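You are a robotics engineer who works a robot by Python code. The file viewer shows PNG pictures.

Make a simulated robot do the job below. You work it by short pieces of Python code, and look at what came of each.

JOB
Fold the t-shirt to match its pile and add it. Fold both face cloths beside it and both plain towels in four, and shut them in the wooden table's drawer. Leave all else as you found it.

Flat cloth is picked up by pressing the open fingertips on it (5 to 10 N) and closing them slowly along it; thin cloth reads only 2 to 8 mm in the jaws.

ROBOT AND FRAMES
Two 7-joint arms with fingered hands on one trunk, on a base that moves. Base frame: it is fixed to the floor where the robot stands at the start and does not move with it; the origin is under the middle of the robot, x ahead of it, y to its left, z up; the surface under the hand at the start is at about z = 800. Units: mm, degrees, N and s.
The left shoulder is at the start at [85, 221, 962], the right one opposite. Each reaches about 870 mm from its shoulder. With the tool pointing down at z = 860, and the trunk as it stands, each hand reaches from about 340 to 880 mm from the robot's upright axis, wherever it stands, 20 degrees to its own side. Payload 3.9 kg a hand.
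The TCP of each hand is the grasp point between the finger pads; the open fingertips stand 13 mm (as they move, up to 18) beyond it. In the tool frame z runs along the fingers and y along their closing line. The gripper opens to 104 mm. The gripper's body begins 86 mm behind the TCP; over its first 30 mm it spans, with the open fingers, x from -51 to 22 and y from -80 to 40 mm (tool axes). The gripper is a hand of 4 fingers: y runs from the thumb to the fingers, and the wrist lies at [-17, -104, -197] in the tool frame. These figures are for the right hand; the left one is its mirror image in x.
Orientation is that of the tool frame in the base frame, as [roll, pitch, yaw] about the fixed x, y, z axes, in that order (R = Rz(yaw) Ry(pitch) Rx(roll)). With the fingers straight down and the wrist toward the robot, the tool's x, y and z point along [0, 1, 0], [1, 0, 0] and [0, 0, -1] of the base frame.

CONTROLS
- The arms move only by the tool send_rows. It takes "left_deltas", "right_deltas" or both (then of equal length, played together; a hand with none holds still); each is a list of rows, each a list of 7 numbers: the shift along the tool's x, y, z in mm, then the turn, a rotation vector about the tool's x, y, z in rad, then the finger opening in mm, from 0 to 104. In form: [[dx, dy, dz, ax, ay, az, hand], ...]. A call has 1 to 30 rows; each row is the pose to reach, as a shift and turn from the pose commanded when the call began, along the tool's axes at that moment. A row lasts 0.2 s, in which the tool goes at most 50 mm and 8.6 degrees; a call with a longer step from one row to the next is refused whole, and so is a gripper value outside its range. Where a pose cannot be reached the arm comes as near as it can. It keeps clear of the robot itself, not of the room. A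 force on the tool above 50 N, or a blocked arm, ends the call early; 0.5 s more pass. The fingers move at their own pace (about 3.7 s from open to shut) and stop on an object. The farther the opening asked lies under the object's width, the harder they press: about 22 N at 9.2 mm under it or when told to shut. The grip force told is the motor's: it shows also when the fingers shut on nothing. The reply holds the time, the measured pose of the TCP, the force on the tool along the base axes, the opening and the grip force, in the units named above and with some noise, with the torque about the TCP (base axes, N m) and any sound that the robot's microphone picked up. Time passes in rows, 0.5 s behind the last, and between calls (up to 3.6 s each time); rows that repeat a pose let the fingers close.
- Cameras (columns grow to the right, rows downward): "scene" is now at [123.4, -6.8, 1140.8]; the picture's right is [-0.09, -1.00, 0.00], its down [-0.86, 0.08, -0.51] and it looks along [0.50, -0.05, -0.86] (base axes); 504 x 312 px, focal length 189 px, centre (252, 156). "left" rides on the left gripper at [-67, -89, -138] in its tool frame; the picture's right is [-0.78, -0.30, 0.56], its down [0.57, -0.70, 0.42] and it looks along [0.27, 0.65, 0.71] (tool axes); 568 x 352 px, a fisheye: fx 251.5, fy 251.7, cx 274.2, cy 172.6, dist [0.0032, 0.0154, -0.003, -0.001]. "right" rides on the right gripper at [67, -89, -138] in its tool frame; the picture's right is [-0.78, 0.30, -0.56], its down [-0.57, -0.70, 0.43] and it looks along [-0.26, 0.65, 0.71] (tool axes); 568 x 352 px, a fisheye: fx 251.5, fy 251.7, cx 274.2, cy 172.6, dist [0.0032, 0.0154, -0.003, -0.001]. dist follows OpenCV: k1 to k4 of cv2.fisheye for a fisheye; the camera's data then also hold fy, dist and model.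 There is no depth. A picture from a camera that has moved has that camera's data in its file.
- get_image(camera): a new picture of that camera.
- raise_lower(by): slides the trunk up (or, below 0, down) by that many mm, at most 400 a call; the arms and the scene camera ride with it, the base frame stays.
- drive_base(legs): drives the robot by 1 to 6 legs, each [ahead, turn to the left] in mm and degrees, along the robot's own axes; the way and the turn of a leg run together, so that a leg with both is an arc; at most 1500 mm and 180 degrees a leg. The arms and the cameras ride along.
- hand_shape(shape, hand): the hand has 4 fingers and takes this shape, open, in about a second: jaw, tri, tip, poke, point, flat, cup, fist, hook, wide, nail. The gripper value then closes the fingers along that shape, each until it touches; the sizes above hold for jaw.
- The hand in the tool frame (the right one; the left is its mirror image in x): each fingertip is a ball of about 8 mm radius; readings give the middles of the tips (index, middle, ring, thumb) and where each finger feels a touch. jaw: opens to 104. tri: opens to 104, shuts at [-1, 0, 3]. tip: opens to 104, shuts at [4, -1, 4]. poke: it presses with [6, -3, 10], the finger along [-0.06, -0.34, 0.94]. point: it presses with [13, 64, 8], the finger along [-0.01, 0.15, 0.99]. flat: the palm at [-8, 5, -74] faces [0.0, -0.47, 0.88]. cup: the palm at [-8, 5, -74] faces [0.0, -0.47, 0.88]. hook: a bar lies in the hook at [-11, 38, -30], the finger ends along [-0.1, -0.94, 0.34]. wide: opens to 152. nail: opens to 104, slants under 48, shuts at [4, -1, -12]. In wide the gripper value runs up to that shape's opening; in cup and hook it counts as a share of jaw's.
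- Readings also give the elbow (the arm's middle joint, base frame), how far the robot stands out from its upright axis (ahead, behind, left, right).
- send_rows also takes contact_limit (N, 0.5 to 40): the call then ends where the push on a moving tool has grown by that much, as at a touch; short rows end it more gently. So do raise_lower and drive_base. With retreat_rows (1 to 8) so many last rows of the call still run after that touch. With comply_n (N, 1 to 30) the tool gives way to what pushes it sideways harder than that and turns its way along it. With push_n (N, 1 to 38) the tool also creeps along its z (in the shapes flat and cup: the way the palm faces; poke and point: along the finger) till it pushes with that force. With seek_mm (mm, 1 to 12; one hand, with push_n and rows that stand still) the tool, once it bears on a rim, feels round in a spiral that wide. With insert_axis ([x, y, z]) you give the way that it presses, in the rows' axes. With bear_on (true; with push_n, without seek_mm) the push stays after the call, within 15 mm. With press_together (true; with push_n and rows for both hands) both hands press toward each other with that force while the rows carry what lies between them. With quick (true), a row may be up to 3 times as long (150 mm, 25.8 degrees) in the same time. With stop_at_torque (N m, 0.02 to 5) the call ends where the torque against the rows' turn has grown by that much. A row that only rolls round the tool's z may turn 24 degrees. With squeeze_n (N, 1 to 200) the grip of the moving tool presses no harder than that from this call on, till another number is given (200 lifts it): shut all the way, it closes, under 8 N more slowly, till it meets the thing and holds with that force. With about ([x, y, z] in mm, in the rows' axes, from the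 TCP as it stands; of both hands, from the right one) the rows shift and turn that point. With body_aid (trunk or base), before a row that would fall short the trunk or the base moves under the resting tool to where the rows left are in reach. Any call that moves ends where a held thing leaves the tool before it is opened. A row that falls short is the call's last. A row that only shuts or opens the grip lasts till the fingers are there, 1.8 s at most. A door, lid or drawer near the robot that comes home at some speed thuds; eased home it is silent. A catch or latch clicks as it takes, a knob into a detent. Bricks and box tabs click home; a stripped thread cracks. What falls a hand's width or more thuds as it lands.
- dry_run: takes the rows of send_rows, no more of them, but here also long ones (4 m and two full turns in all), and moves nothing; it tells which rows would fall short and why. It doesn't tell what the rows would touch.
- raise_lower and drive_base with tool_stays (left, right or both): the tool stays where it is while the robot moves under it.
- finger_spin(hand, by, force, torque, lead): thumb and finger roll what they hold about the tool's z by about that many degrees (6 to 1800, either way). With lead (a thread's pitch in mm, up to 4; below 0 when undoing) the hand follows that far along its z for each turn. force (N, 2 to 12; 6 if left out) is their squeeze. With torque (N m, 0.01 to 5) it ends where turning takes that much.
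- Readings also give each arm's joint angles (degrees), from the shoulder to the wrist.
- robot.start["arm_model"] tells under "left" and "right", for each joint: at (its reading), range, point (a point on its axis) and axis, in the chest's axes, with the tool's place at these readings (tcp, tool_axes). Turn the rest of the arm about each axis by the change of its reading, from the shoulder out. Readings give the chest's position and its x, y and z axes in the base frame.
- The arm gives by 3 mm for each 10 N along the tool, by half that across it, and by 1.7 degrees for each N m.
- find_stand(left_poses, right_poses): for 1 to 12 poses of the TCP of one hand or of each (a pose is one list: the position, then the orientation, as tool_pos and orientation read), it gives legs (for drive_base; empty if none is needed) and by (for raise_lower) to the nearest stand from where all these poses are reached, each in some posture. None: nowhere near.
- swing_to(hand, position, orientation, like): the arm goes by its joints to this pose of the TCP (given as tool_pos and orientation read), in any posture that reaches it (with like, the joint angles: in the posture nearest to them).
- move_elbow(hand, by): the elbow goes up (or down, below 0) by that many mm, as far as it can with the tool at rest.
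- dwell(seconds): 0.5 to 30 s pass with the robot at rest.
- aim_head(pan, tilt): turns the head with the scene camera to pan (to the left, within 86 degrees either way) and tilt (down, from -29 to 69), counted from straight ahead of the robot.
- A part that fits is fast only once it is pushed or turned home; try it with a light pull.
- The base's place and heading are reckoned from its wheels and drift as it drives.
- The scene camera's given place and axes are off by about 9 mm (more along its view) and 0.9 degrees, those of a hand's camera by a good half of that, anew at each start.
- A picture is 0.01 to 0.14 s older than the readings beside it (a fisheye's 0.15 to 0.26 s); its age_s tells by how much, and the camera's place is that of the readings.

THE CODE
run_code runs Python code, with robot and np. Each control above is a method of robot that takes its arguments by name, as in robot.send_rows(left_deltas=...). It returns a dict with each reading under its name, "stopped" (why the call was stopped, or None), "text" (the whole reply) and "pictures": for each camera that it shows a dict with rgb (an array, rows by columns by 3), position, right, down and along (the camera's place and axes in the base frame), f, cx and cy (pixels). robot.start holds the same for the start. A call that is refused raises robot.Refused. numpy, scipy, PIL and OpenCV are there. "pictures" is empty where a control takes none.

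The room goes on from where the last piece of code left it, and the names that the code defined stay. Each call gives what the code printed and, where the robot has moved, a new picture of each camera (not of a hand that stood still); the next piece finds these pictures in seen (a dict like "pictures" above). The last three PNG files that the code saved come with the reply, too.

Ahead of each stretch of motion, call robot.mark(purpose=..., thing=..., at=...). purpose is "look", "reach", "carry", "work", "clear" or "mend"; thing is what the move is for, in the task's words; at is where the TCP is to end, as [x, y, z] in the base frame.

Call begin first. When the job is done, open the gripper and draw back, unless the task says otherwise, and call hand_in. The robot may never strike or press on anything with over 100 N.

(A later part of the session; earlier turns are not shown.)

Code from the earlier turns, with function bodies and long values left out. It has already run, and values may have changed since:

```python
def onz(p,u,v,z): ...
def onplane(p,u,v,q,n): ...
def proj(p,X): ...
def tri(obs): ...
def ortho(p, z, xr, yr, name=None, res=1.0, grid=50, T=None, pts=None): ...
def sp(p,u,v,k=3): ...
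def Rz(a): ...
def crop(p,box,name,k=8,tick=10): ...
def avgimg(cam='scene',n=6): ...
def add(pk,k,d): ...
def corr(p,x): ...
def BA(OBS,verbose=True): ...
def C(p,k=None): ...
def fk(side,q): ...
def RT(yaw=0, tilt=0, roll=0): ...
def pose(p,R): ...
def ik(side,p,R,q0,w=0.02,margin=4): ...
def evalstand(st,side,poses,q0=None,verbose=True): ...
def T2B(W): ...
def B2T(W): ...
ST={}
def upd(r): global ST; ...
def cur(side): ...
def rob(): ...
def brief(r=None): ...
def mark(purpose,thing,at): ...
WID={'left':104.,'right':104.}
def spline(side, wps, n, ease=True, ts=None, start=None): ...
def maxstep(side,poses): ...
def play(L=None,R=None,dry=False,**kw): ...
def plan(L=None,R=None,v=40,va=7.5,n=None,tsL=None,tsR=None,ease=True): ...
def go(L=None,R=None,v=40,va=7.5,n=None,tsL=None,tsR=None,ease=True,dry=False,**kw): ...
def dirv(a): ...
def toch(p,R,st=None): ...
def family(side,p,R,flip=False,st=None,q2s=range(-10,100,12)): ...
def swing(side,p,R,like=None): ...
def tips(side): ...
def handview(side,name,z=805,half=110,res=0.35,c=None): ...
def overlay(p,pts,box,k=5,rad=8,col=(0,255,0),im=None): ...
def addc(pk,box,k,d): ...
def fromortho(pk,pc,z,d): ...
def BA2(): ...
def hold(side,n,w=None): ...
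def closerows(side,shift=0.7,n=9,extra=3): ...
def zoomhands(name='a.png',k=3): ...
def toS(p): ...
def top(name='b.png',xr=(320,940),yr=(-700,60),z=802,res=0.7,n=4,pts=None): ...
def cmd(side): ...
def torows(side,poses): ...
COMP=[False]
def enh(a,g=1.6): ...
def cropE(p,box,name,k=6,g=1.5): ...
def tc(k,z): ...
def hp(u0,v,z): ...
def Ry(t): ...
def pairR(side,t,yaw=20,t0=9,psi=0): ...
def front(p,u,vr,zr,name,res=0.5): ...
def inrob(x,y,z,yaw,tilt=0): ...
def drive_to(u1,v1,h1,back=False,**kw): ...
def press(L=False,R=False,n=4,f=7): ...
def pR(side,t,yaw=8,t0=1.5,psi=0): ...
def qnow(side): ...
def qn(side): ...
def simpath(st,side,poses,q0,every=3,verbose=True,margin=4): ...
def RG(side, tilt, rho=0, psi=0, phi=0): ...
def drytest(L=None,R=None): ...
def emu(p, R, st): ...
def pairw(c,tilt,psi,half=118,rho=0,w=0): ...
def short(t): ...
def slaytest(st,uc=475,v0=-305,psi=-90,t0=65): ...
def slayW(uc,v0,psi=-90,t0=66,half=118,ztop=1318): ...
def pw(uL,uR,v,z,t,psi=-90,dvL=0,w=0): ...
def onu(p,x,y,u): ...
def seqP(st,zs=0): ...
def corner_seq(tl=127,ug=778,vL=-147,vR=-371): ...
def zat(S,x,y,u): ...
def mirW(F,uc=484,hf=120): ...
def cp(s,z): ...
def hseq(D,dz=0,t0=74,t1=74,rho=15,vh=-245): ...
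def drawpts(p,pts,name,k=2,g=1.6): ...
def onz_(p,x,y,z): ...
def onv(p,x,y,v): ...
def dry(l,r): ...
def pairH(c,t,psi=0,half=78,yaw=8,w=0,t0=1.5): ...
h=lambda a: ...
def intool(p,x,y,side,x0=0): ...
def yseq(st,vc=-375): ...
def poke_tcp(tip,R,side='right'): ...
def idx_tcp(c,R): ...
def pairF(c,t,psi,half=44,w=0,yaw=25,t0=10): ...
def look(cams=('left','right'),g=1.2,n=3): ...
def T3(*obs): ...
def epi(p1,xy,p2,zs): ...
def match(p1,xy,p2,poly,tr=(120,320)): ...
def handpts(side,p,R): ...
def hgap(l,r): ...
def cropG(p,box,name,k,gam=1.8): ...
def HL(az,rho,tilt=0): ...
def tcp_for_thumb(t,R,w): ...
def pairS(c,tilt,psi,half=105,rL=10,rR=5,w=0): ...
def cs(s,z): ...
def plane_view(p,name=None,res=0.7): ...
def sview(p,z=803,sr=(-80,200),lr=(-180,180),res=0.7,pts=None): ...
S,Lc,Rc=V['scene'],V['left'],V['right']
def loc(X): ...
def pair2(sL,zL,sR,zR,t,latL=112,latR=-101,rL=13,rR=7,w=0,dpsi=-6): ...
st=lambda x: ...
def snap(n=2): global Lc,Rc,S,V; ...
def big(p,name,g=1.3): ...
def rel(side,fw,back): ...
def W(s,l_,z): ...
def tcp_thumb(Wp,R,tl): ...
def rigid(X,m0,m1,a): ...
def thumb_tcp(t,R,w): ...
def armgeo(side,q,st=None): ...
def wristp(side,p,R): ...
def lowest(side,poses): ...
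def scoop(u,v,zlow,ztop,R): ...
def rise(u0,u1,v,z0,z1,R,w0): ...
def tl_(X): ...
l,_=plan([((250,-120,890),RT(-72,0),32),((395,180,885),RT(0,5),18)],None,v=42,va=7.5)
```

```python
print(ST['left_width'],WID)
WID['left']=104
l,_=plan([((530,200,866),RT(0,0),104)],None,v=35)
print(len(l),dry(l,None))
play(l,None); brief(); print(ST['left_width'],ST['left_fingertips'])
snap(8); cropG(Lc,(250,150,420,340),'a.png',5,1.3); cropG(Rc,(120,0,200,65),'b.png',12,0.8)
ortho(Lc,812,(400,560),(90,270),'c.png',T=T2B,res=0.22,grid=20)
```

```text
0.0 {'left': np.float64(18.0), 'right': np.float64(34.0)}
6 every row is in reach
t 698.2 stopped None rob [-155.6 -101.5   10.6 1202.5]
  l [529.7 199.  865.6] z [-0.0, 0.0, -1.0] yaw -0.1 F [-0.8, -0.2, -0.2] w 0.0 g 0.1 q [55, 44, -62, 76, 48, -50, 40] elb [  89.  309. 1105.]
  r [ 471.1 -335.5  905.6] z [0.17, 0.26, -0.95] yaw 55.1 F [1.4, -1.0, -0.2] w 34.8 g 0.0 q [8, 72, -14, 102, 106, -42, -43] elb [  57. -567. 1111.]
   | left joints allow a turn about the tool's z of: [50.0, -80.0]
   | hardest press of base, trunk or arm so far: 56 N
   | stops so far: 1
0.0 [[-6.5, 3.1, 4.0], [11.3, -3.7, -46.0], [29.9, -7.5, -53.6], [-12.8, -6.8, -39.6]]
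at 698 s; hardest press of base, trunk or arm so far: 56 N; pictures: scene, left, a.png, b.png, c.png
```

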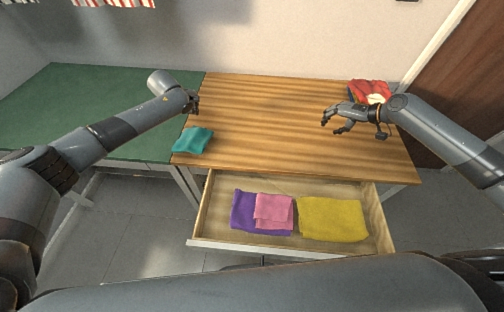

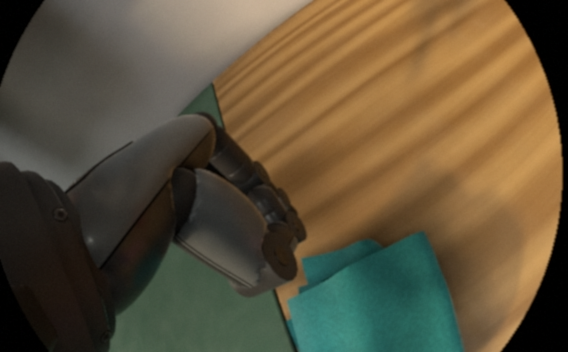

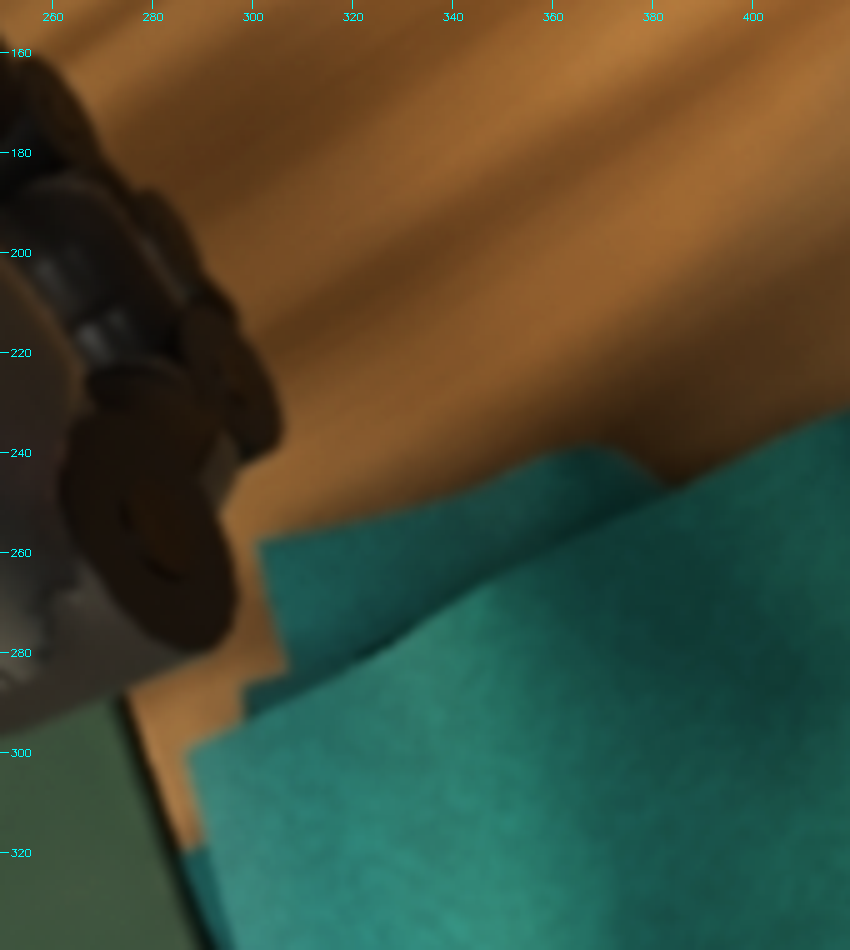

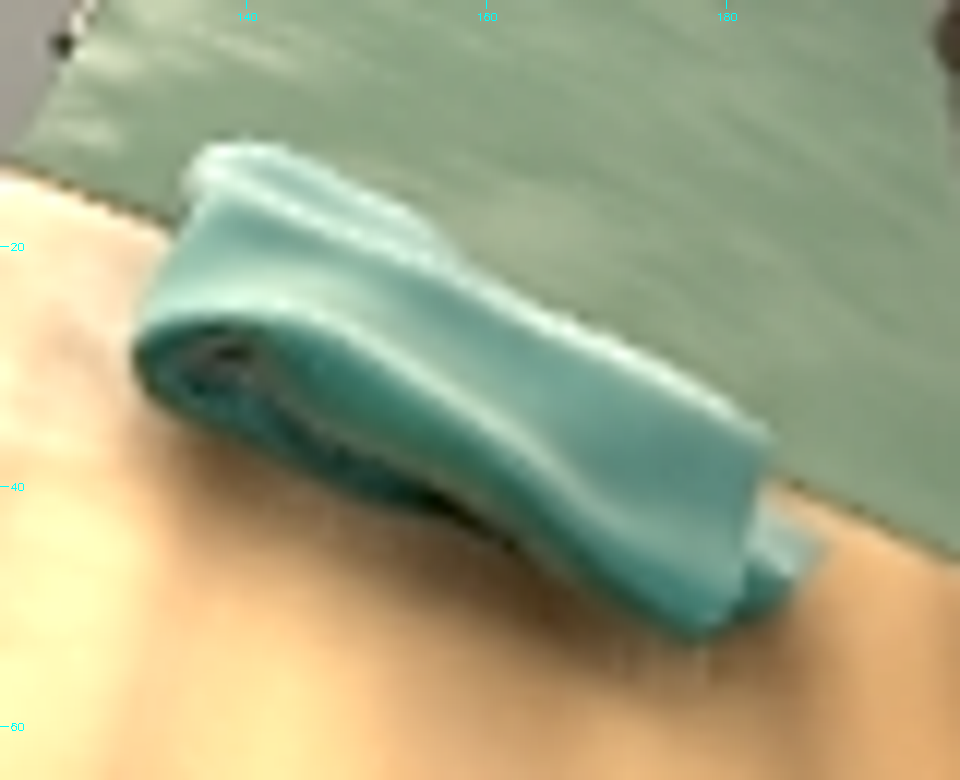

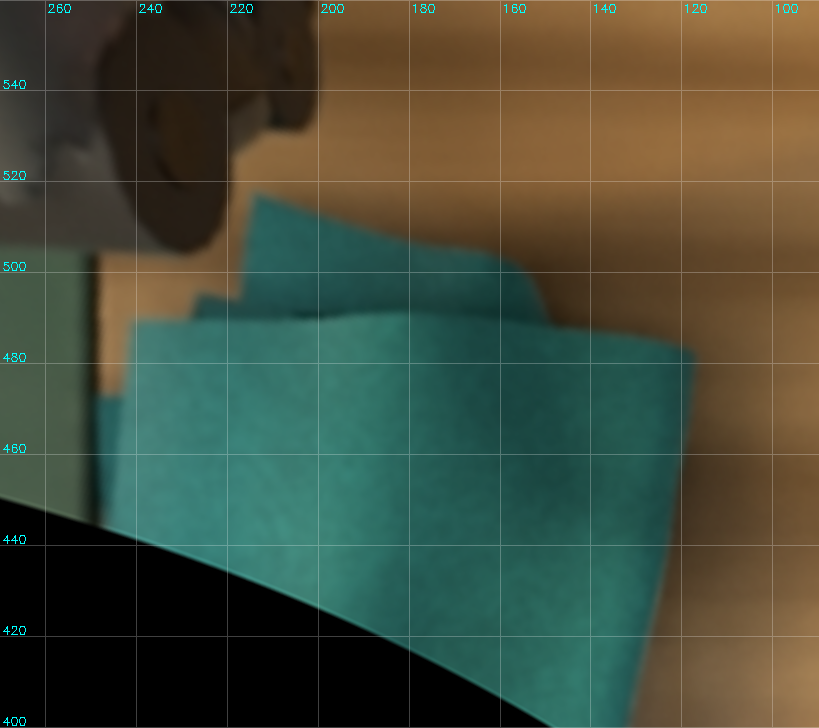

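```python
edge=[(287,299.5),(305,291),(322,281.5),(335,273),(347,266),(366,256),(386,247),(405,238),(421,231)]
for xy in [(184,36),(183,38),(182.3,41),(181.6,45),(181,48),(179.5,51)]:
    print(xy,match(Rc,xy,Lc,edge,(400,750)))
bot=[(301,258),(320,254),(340,249),(358,240),(367,238),(377,243),(384,247)]
for xy in [(188.5,45.5),(186,43.5),(183,42),(186,48),(184,50)]:
    print('b',xy,match(Rc,xy,Lc,bot,(400,750)))
print(T3((Lc,301,258),(Rc,188.5,45.5),(S,192.5,124.5)))
print(T3((Lc,287,299.5),(S,184.5,127.3)))
cropG(S,(165,115,220,160),'a.png',16,1.3)
```

```text
(184, 36) (array([483., 132., 851.]), np.float64(10.4))
(183, 38) (array([484., 132., 846.]), np.float64(8.9))
(182.3, 41) (array([486., 131., 840.]), np.float64(9.4))
(181.6, 45) (array([489., 131., 831.]), np.float64(10.7))
(181, 48) (array([491., 131., 824.]), np.float64(11.3))
(179.5, 51) (array([492., 131., 816.]), np.float64(9.3))
b (188.5, 45.5) (array([528., 215., 809.]), np.float64(9.2))
b (186, 43.5) (array([519., 214., 811.]), np.float64(1.0))
b (183, 42) (array([494., 152., 831.]), np.float64(0.3))
b (186, 48) (array([526., 219., 799.]), np.float64(3.8))
b (184, 50) (array([524., 218., 792.]), np.float64(0.2))
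(array([523., 215., 807.]), [3.4, 5.0, 2.0])
(array([487., 235., 821.]), [0.2, 0.2])
at 698 s; hardest press of base, trunk or arm so far: 56 N; pictures: a.png
```

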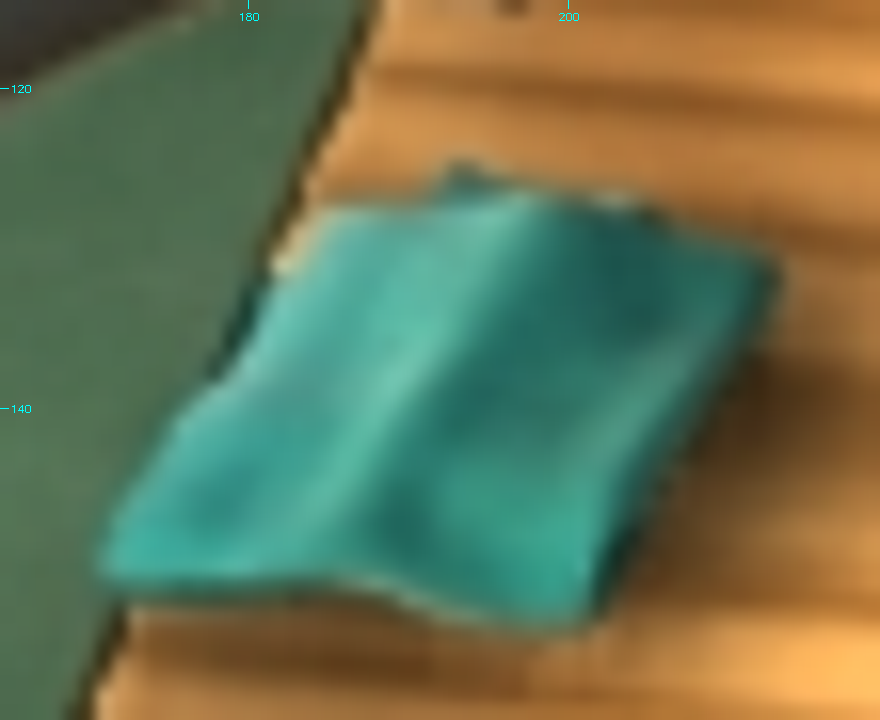

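```python
p0=cur('left')
a=spline('left',[((470,195,868),RT(50,0),70),((437,190,850),RT(90,0),40)],14,True)
b=spline('left',[((437,190,822),RT(90,0),40)],3,True,start=a[-1])
c=spline('left',[((437,160,822),RT(40,0),40),((420,145,822),RT(-20,0),40),((385,150,822),RT(-90,0),40)],24,True,start=b[-1])
print(dry(a+b,None)); print(dry(a+b+c,None))
print(simpath(rob(),'left',a+b+c,ST['left_joint angles'],every=4))
print(robot.start['arm_model']['left']['range'])
```

```text
every row is in reach
every row is in reach
l 3 [502. 198. 868.] err 0.0 0.0 q [ 51.  43. -61.  84.  32. -64.  67.] elb [  78.  315. 1089.] wr [ 399.  176. 1064.]
l 7 [467. 195. 868.] err 0.0 0.0 q [ 50.  37. -59.  85.  25. -89.  97.] elb [  85.  291. 1069.] wr [ 391.  121. 1064.]
l 11 [443. 191. 855.] err 0.0 0.0 q [  50.   28.  -56.   77.   24. -106.  118.] elb [ 101.  251. 1052.] wr [ 411.   90. 1052.]
l 15 [437. 190. 830.] err 0.0 0.0 q [  49.   24.  -56.   71.   24. -107.  125.] elb [ 104.  234. 1044.] wr [ 420.   86. 1027.]
l 19 [437. 180. 822.] err 0.0 0.0 q [  47.   28.  -59.   78.   22. -101.  117.] elb [  91.  253. 1041.] wr [ 396.   83. 1019.]
l 23 [437. 163. 822.] err 0.0 0.0 q [ 45.  38. -64.  90.  20. -85.  99.] elb [  67.  296. 1050.] wr [ 353.   98. 1019.]
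l 27 [431. 150. 822.] err 0.0 0.0 q [ 44.  50. -67.  99.  26. -59.  71.] elb [  39.  341. 1078.] wr [ 325.  149. 1018.]
l 31 [417. 145. 822.] err 0.0 0.0 q [ 52.  59. -74. 100.  56. -35.  23.] elb [  38.  367. 1128.] wr [ 333.  210. 1018.]
l 35 [401. 146. 822.] err 0.0 0.0 q [ 54.  56. -67.  91.  99. -46. -41.] elb [  52.  358. 1130.] wr [ 368.  247. 1019.]
l 39 [387. 149. 822.] err 0.0 0.0 q [ 55.  51. -63.  81. 109. -63. -70.] elb [  71.  340. 1122.] wr [ 397.  255. 1019.]
l 40 [385. 150. 822.] err 0.0 0.0 q [ 55.  50. -63.  79. 110. -66. -74.] elb [  75.  336. 1121.] wr [ 402.  254. 1019.]
(np.float64(0.061800062508108), np.float64(18.37171560686817), array([ 55.4,  49.8, -62.7,  79. , 110. , -65.6, -73.5]))
[[-66.0, 170.0], [-23.0, 147.0], [-147.0, 147.0], [2.0, 144.0], [-164.0, 164.0], [-115.0, 115.0], [-172.0, 172.0]]
at 698 s; hardest press of base, trunk or arm so far: 56 N; pictures: scene
```

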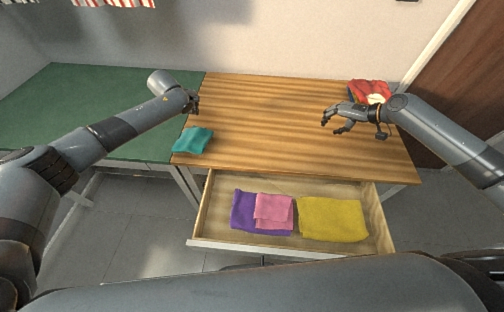

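```python
mark('reach','face cloths',(437,188,824))
upd(robot.hand_shape(shape='jaw',hand='left')); WID['left']=104
l,_=plan([((465,193,866),RT(42,1),62),((437,188,846),RT(70,1),42),((437,188,827),RT(70,1),42)],None,v=30,va=7,n=14)
print(len(l),dry(l,None))
play(l,None,contact_limit=None) if False else play(l,None)
brief(); print(tips('left'))
snap(3); big(Lc,'a.png',1.2); cropG(Rc,(110,0,210,65),'b.png',10,0.8)
```

```text
14 every row is in reach
t 703.2 stopped None rob [-155.6 -101.5   10.6 1201.1]
  l [438.  188.4 827.4] z [0.0, 0.02, -1.0] yaw 70.2 F [-0.3, -0.7, 1.5] w 42.9 g 0.2 q [47, 32, -60, 82, 22, -98, 113] elb [  84.  268. 1046.]
  r [ 470.8 -335.6  905.9] z [0.17, 0.26, -0.95] yaw 55.1 F [1.3, -0.9, -0.1] w 34.8 g 0.1 q [8, 72, -13, 102, 106, -42, -43] elb [  56. -566. 1110.]
   | left joints allow a turn about the tool's z of: [180.0, -60.0]
   | hardest press of base, trunk or arm so far: 56 N
   | stops so far: 1
[[456.5 212.6 823.6]
 [436.9 218.8 823.6]
 [417.1 226.  826.9]
 [428.2 160.2 824.8]]
at 703 s; hardest press of base, trunk or arm so far: 56 N; pictures: scene, left, a.png, b.png
```

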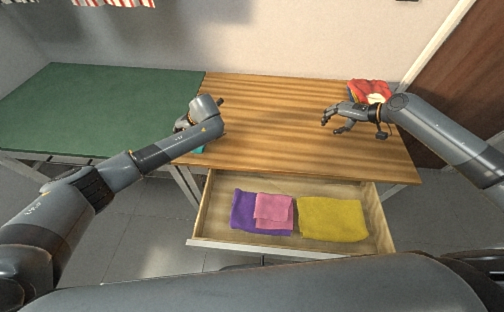

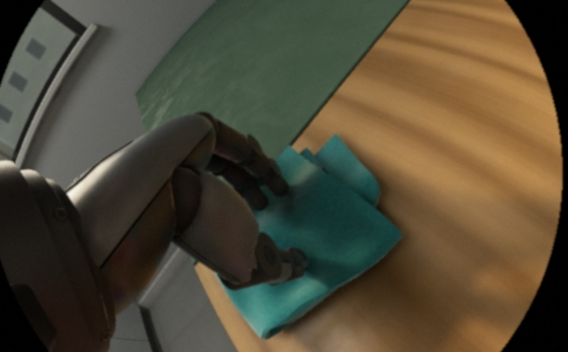

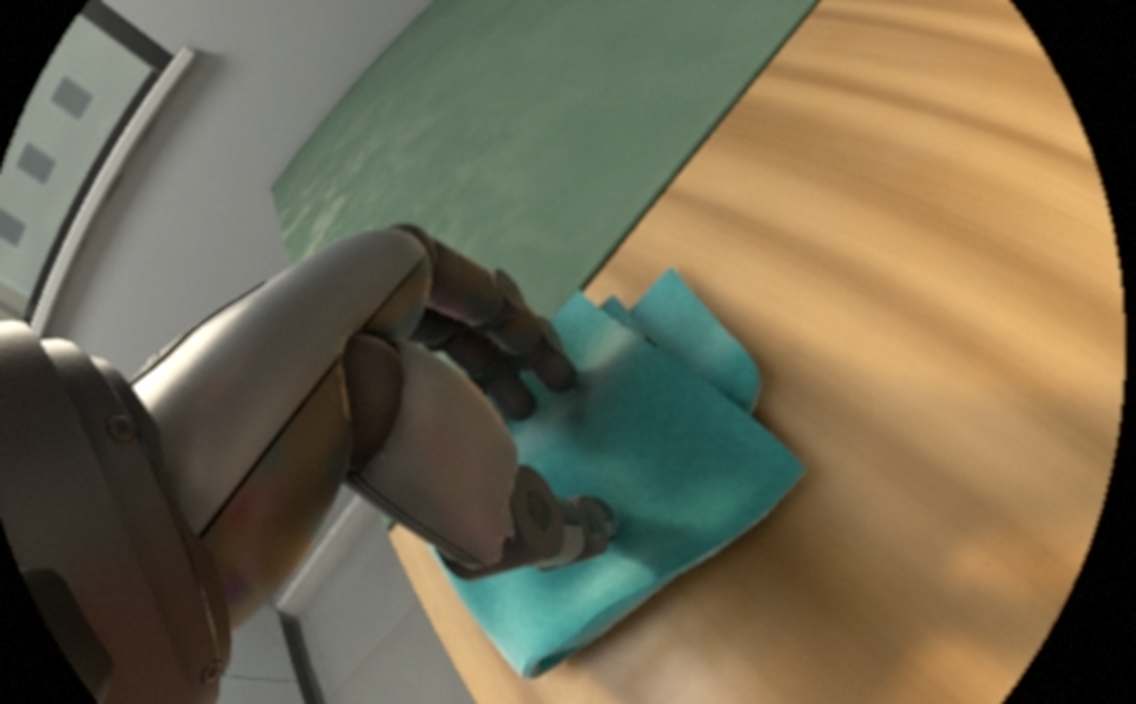

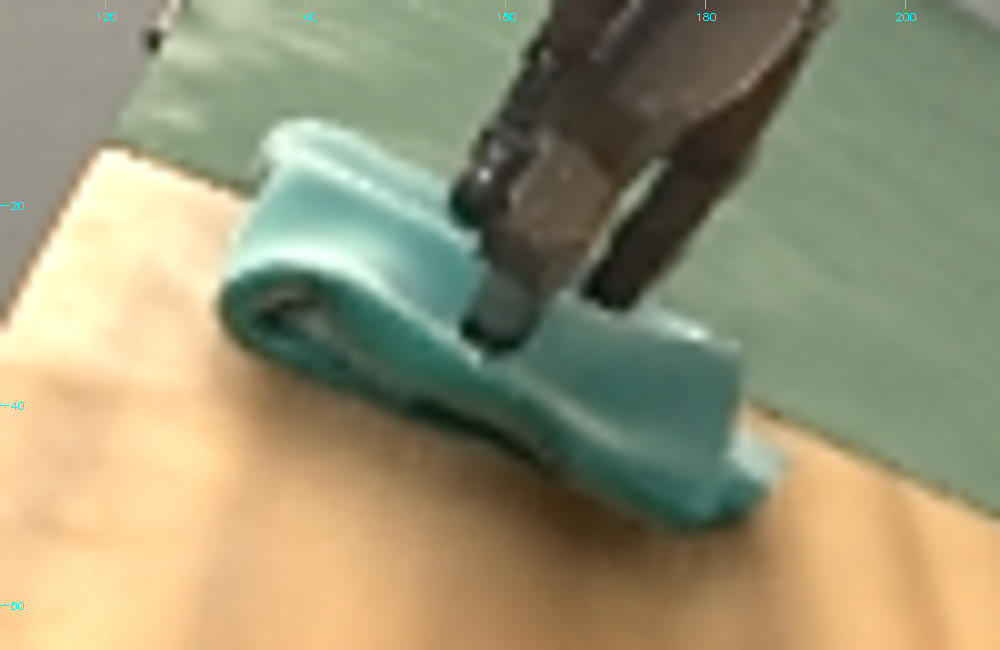

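```python
mark('work','face cloths',(356,150,822))
press(L=True,n=4,f=4)
p,R=cur('left'); z=p[2]; print(p,ST['left_contact_force'])
l=spline('left',[((436,160,z),RT(25,0),42),((425,146,z),RT(-20,0),42)],14,False)
play(l,None,push_n=4); brief()
snap(3); big(Lc,'a.png',1.2); cropG(Rc,(110,0,210,80),'b.png',10,0.8); cropG(S,(160,105,230,165),'c.png',12,1.3)
```

```text
[437.9 188.8 825.9] [0.1, -0.7, 2.9]
t 707.5 stopped None rob [-155.6 -101.5   10.6 1201.1]
  l [425.7 146.9 825.9] z [0.0, -0.0, -1.0] yaw -20.0 F [-0.1, 0.8, 3.8] w 41.4 g 0.0 q [47, 56, -68, 100, 47, -41, 34] elb [  31.  359. 1106.]
  r [ 470.7 -335.5  906. ] z [0.17, 0.26, -0.95] yaw 55.1 F [1.4, -1.0, -0.3] w 34.8 g 0.1 q [8, 72, -13, 102, 106, -42, -43] elb [  56. -566. 1110.]
   | left joints allow a turn about the tool's z of: [100.0, -160.0]
   | hardest press of base, trunk or arm so far: 56 N
   | stops so far: 1
at 708 s; hardest press of base, trunk or arm so far: 56 N; pictures: scene, left, a.png, b.png, c.png
```

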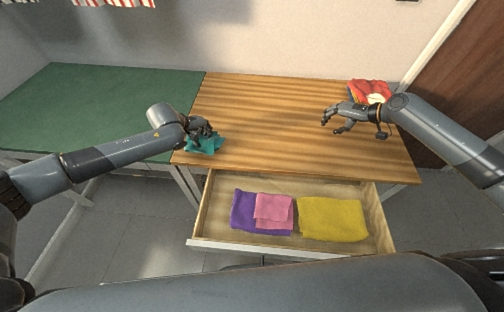

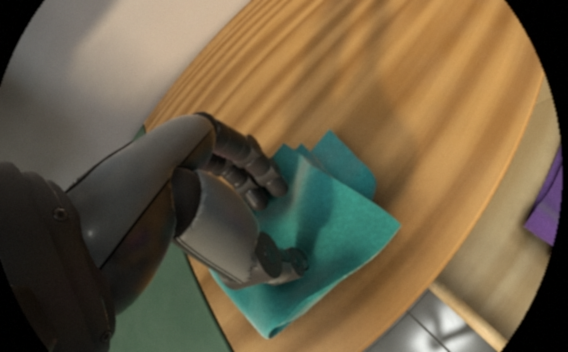

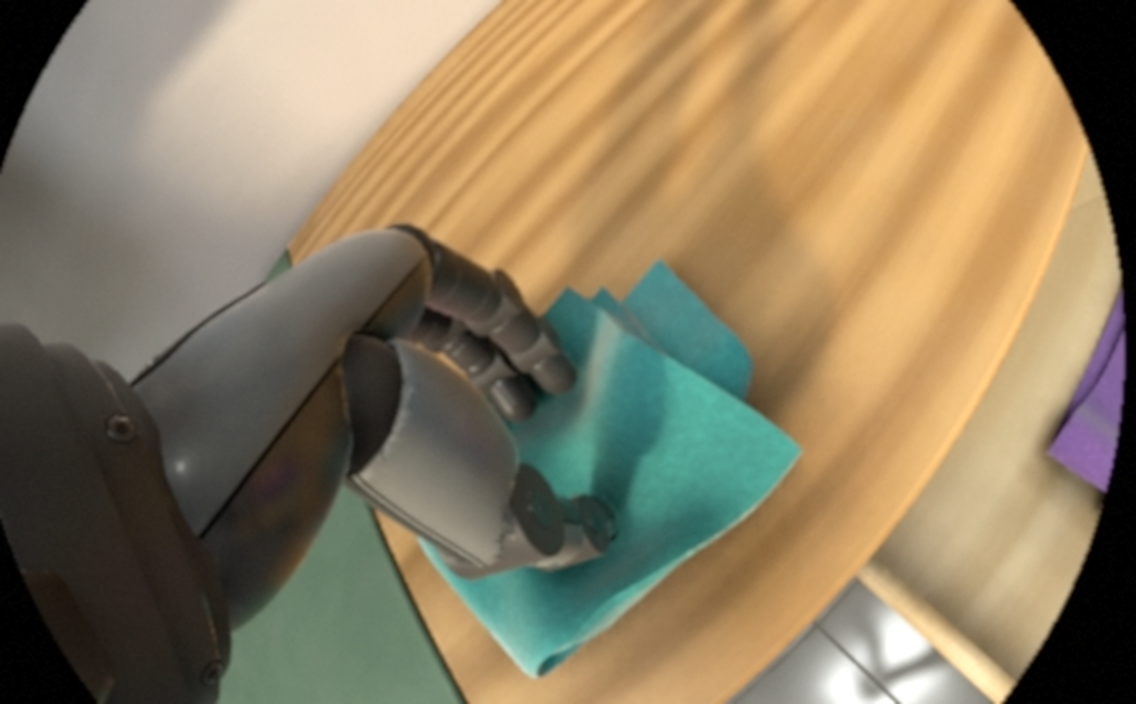

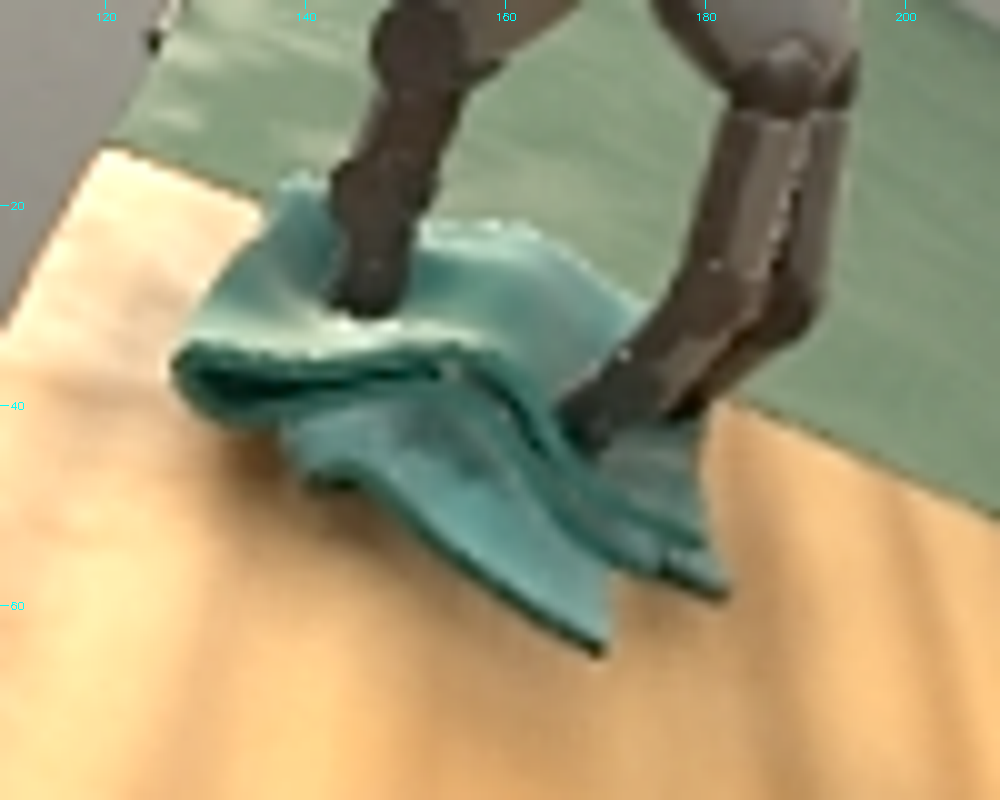

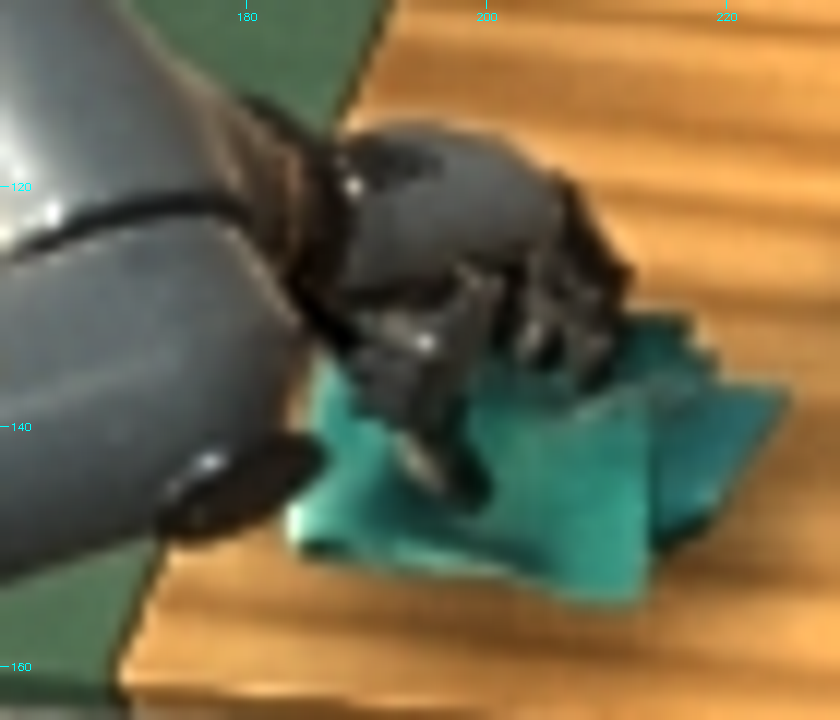

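```python
snap(12)
cropG(Rc,(120,20,190,70),'a.png',15,0.75)
cropG(Lc,(265,115,410,290),'b.png',6,1.2)
print('good tube corner',T3((Lc,400,226),(S,213,154.5)),T3((Lc,400,226),(Rc,127,36)))
print('garb corner',T3((Lc,330,131),(S,225.3,137)),T3((Lc,330,131),(Rc,170,65)))
print('outer corner',T3((Lc,284,144),(S,216.5,130.5)),T3((Lc,284,144),(Rc,182,59)))
print('inner corner',T3((Lc,302,144),(S,219,134.5)),T3((Lc,302,144),(Rc,175,57)))
print('ridge',T3((Lc,300,157),(S,213.5,137.5)),T3((Lc,300,157),(Rc,156,35)))
```

```text
good tube corner (array([364.,  95., 809.]), [4.3, 4.3]) (array([365.,  99., 816.]), [5.3, 5.3])
garb corner (array([467.,  62., 797.]), [2.6, 2.6]) (array([466.,  64., 803.]), [5.8, 5.8])
outer corner (array([481.,  99., 817.]), [2.8, 2.8]) (array([493.,  97., 811.]), [5.5, 5.5])
inner corner (array([472.,  88., 807.]), [0.9, 0.9]) (array([474.,  89., 812.]), [5.9, 5.9])
ridge (array([438., 101., 831.]), [2.5, 2.5]) (array([426., 102., 842.]), [3.9, 3.9])
at 708 s; hardest press of base, trunk or arm so far: 56 N; pictures: a.png, b.png
```

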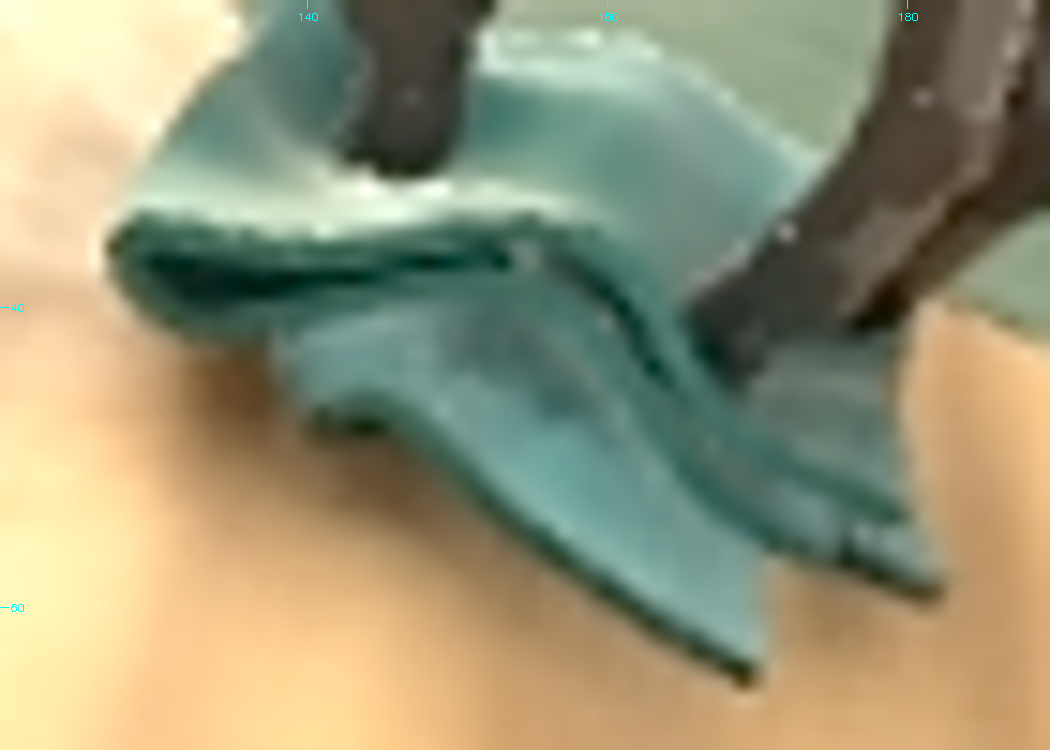

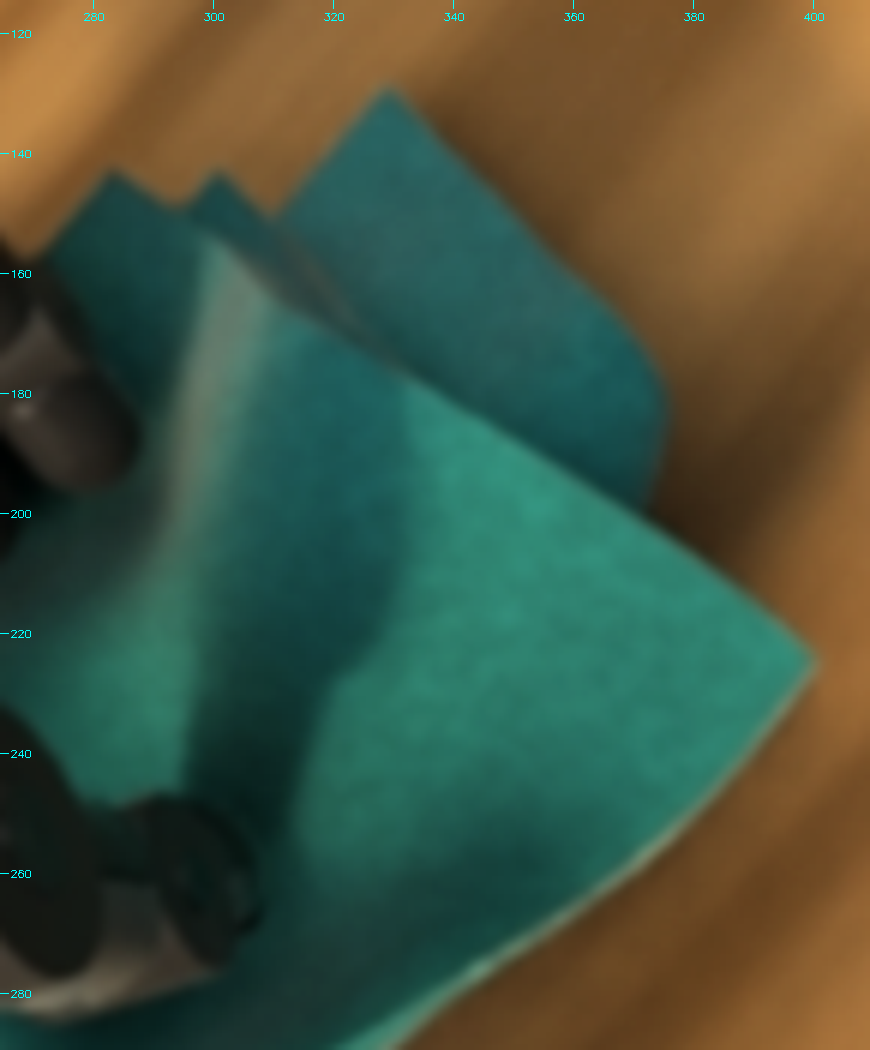

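```python
p,R=cur('left'); z=p[2]
l=spline('left',[((400,146,z),RT(-72,0),42),((368,150,z),RT(-106,0),42),((347,150,z),RT(-110,0),42)],18,True,ts=[.45,.8,1])
print(maxstep('left',l),dry(l,None))
play(l,None,push_n=4); brief(); print(tips('left'))
snap(4); big(Lc,'a.png',1.2); cropG(Rc,(60,0,170,80),'b.png',10,0.8); cropG(S,(160,115,230,180),'c.png',12,1.3)
```

```text
(np.float64(6.782115270027258), np.float64(8.239559028663509)) every row is in reach
t 711.6 stopped None rob [-155.6 -101.5   10.6 1201.1]
  l [346.3 149.4 824.3] z [-0.01, -0.0, -1.0] yaw -110.1 F [0.3, 0.7, 3.9] w 41.8 g 0.1 q [55, 50, -61, 80, 111, -78, -88] elb [  73.  333. 1117.]
  r [ 470.7 -335.5  906. ] z [0.17, 0.26, -0.95] yaw 55.1 F [1.3, -1.0, -0.6] w 34.8 g 0.1 q [8, 72, -13, 102, 106, -42, -43] elb [  56. -566. 1110.]
   | left joints allow a turn about the tool's z of: [110.0, -190.0]
   | hardest press of base, trunk or arm so far: 56 N
   | stops so far: 1
[[327.9 125.1 820.2]
 [347.2 119.  820. ]
 [367.  111.6 823.2]
 [357.2 177.1 821.3]]
at 712 s; hardest press of base, trunk or arm so far: 56 N; pictures: scene, left, a.png, b.png, c.png
```

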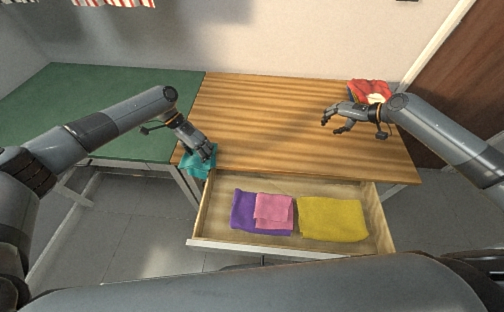

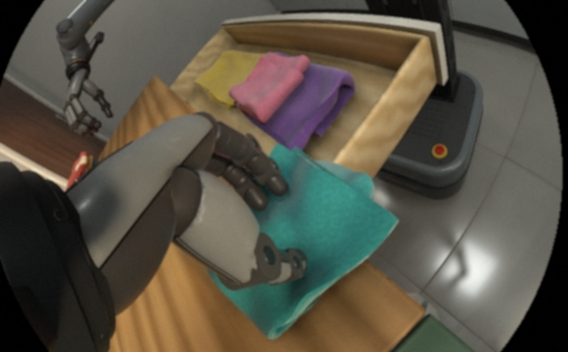

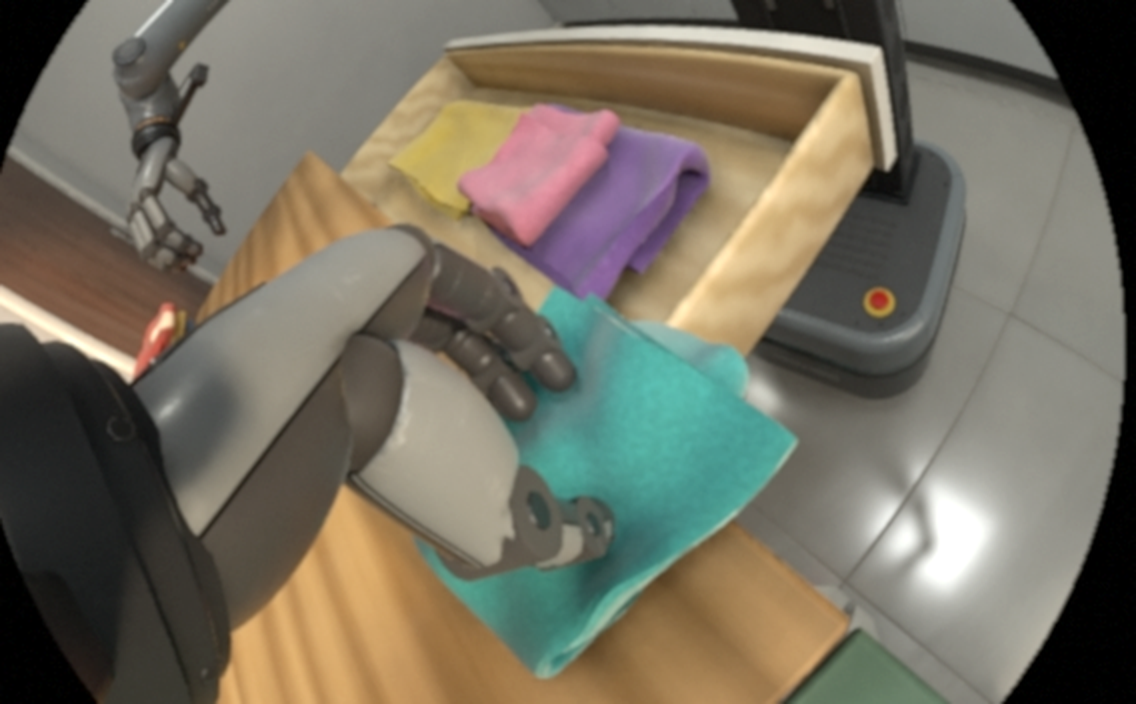

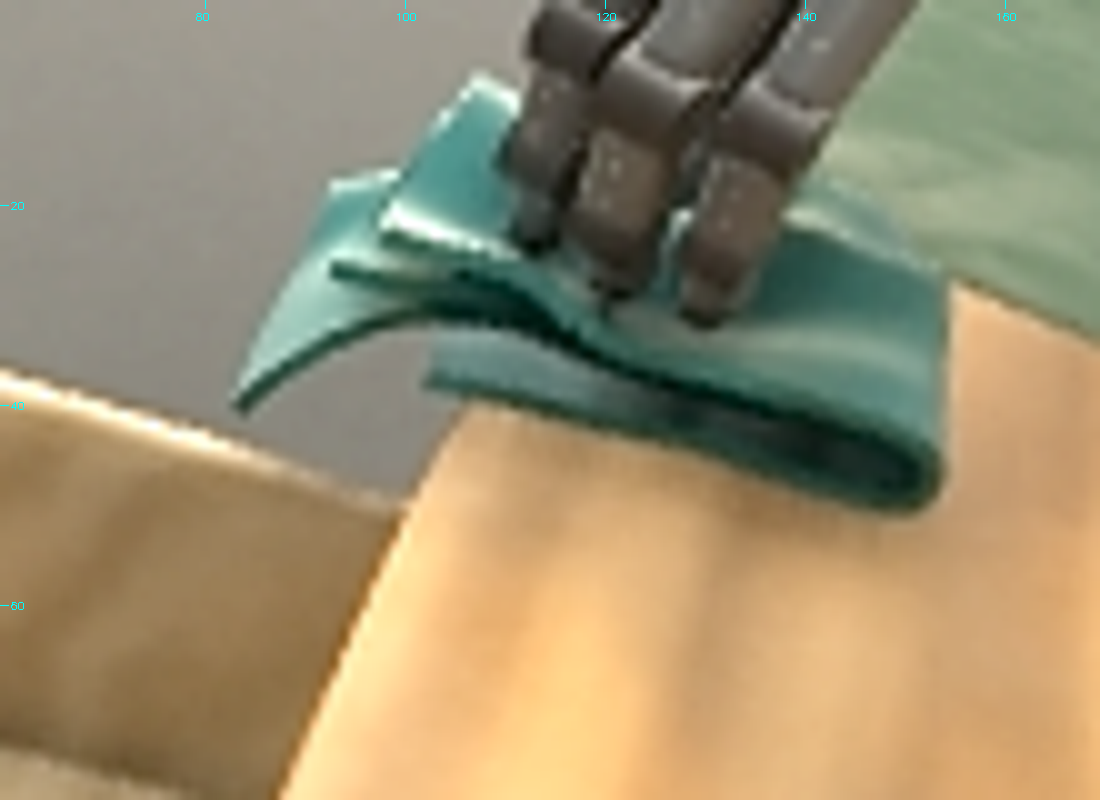

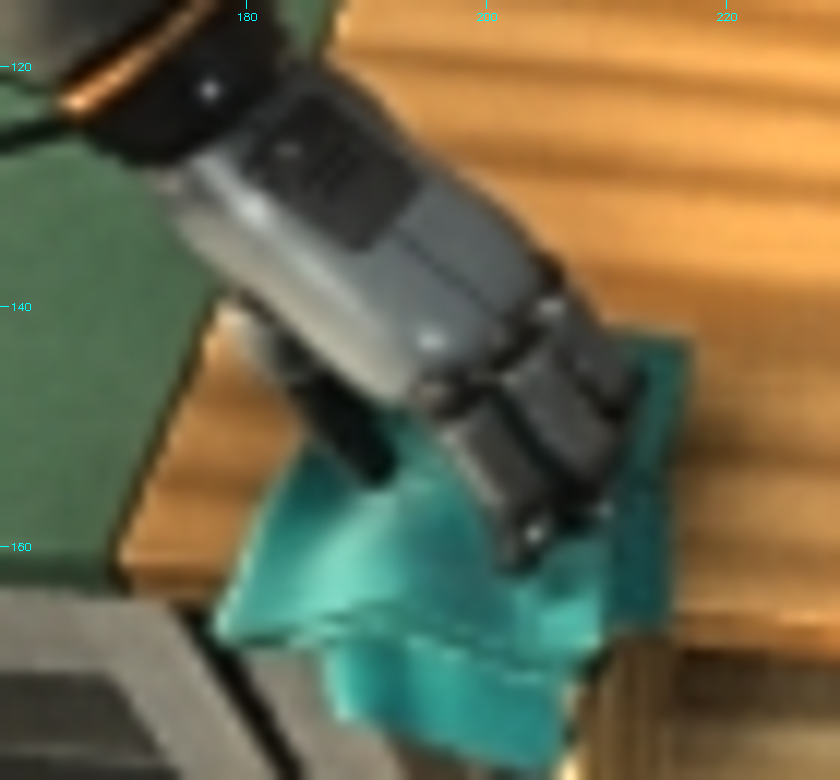

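```python
snap(8)
print('good tube corner',T3((Lc,398.5,220),(S,177.5,167.3)),T3((Lc,398.5,220),(Rc,107.5,7.5),(S,177.5,167.3)))
print('A end',T3((Lc,372,180),(S,188,174)),T3((Lc,372,180),(Rc,92.5,18),(S,188,174)))
print('A root',T3((Lc,372,197),(S,186.5,169)))
print('garb corner',T3((Rc,83,40),(S,205.5,179)))
print('inner corner',T3((Lc,296,147),(Rc,92.5,26),(S,206.5,171.5)))
print('outer corner',T3((Lc,278,144),(Rc,97.5,22.5),(S,209.5,168)))
print('bottom corner',T3((Rc,102,37.5),(S,215.3,166.5)))
print('edge',onz_(S,169.5,161,800),onz_(S,220,166,800),onz_(Lc,423,311,800),onz_(Lc,368,260,800),onz_(Rc,103,45,800))
```

```text
good tube corner (array([297., 210., 811.]), [2.3, 2.3]) (array([298., 211., 818.]), [3.6, 6.0, 5.8])
A end (array([281., 171., 794.]), [2.3, 2.3]) (array([282., 172., 799.]), [2.9, 2.9, 3.7])
A root (array([295., 181., 802.]), [5.1, 5.1])
garb corner (array([284., 110., 772.]), [3.9, 3.9])
inner corner (array([294., 103., 809.]), [2.0, 3.9, 3.0])
outer corner (array([302.,  93., 820.]), [3.5, 4.8, 4.0])
bottom corner (array([322.,  75., 804.]), [3.6, 3.6])
edge [329. 253. 800.] [324.8  57.8 800. ] [327.1 258.1 800. ] [325.6 209.6 800. ] [333.   60.4 800. ]
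at 712 s; hardest press of base, trunk or arm so far: 56 N; pictures: none, as the robot has not moved
```

```python
R40=RT(0,40)
pp=thumb_tcp((272,198,785),R40,104)
mark('reach','face cloths',pp)
l,_=plan([((347,150,856),RT(-106,1),46),((338,178,884),RT(-50,20),80),(pp,R40,104)],None,v=30,va=8)
print(len(l),lowest('left',l),dry(l,None))
print(simpath(rob(),'left',l,ST['left_joint angles'],every=4))
# finger and thumb heights along the way
for p,R,w in l[::2]:
    print((p+R@[0,-(w/2+8.5),3]).round(),(p+R@[11,w/2+8,4]).round())
```

```text
20 803 every row is in reach
l 3 [347. 153. 866.] err 0.0 0.0 q [ 52.  58. -57.  91. 115. -70. -77.] elb [  41.  367. 1133.] wr [ 371.  270. 1055.]
l 7 [343. 167. 881.] err 0.0 0.0 q [ 42.  71. -52. 104. 119. -47. -62.] elb [ -23.  401. 1147.] wr [ 303.  308. 1049.]
l 11 [335. 182. 882.] err 0.1 0.0 q [ 44.  86. -70. 121. 108.  -5. -35.] elb [ -68.  419. 1202.] wr [ 213.  307. 1021.]
l 15 [325. 192. 854.] err 0.0 0.0 q [ 57.  85. -95. 127. 139.  35. -58.] elb [ -47.  415. 1213.] wr [140. 258. 960.]
l 19 [316. 198. 826.] err 0.0 0.0 q [ 49.  76. -94. 125. 139.  59. -58.] elb [ -32.  408. 1166.] wr [110. 215. 910.]
(np.float64(0.3349347162648737), np.float64(22.307266167708136), array([ 48.8,  76.3, -93.8, 125.5, 138.7,  58.6, -57.8]))
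[356. 179. 840.] [348. 118. 839.]
[353. 183. 857.] [351. 117. 859.]
[346. 191. 864.] [357. 119. 871.]
[336. 201. 868.] [363. 126. 882.]
[322. 209. 868.] [370. 137. 891.]
[308. 212. 864.] [377. 151. 897.]
[296. 211. 851.] [379. 166. 897.]
[285. 208. 831.] [377. 182. 888.]
[278. 203. 810.] [372. 195. 877.]
[273. 200. 792.] [367. 205. 866.]
at 712 s; hardest press of base, trunk or arm so far: 56 N; pictures: scene
```

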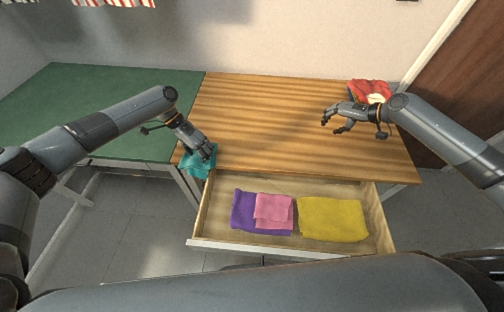

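```python
pp=thumb_tcp((270,198,785),R40,104)
l,_=plan([((347,150,856),RT(-106,1),46),((322,178,884),RT(-48,22),82),(pp,R40,104)],None,v=30,va=7)
print(len(l),lowest('left',l),dry(l,None))
COMP[0]=True
play(l,None); COMP[0]=False; brief(); print(tips('left'))
snap(6); big(Lc,'a.png',1.2); cropG(Rc,(50,0,160,80),'b.png',10,0.8); cropG(S,(160,125,230,190),'c.png',12,1.3)
```

```text
23 803 every row is in reach
t 717.0 stopped None rob [-155.6 -101.5   10.6 1201.9]
  l [313.6 198.5 827.1] z [0.64, 0.01, -0.76] yaw -0.6 F [-0.5, 0.3, -0.3] w 97.3 g 0.1 q [51, 77, -96, 126, 138, 60, -57] elb [ -30.  405. 1172.]
  r [ 470.9 -335.4  905.9] z [0.17, 0.26, -0.95] yaw 55.1 F [1.3, -0.9, -0.2] w 34.8 g 0.0 q [8, 72, -13, 102, 105, -42, -43] elb [  56. -566. 1110.]
   | left joints allow a turn about the tool's z of: [120.0, -170.0]
   | hardest press of base, trunk or arm so far: 56 N
   | stops so far: 1
[[360.2 186.2 862.9]
 [361.1 209.4 862.3]
 [360.3 233.6 865. ]
 [268.9 199.  787.9]]
at 720 s; hardest press of base, trunk or arm so far: 56 N; pictures: scene, left, a.png, b.png, c.png
```

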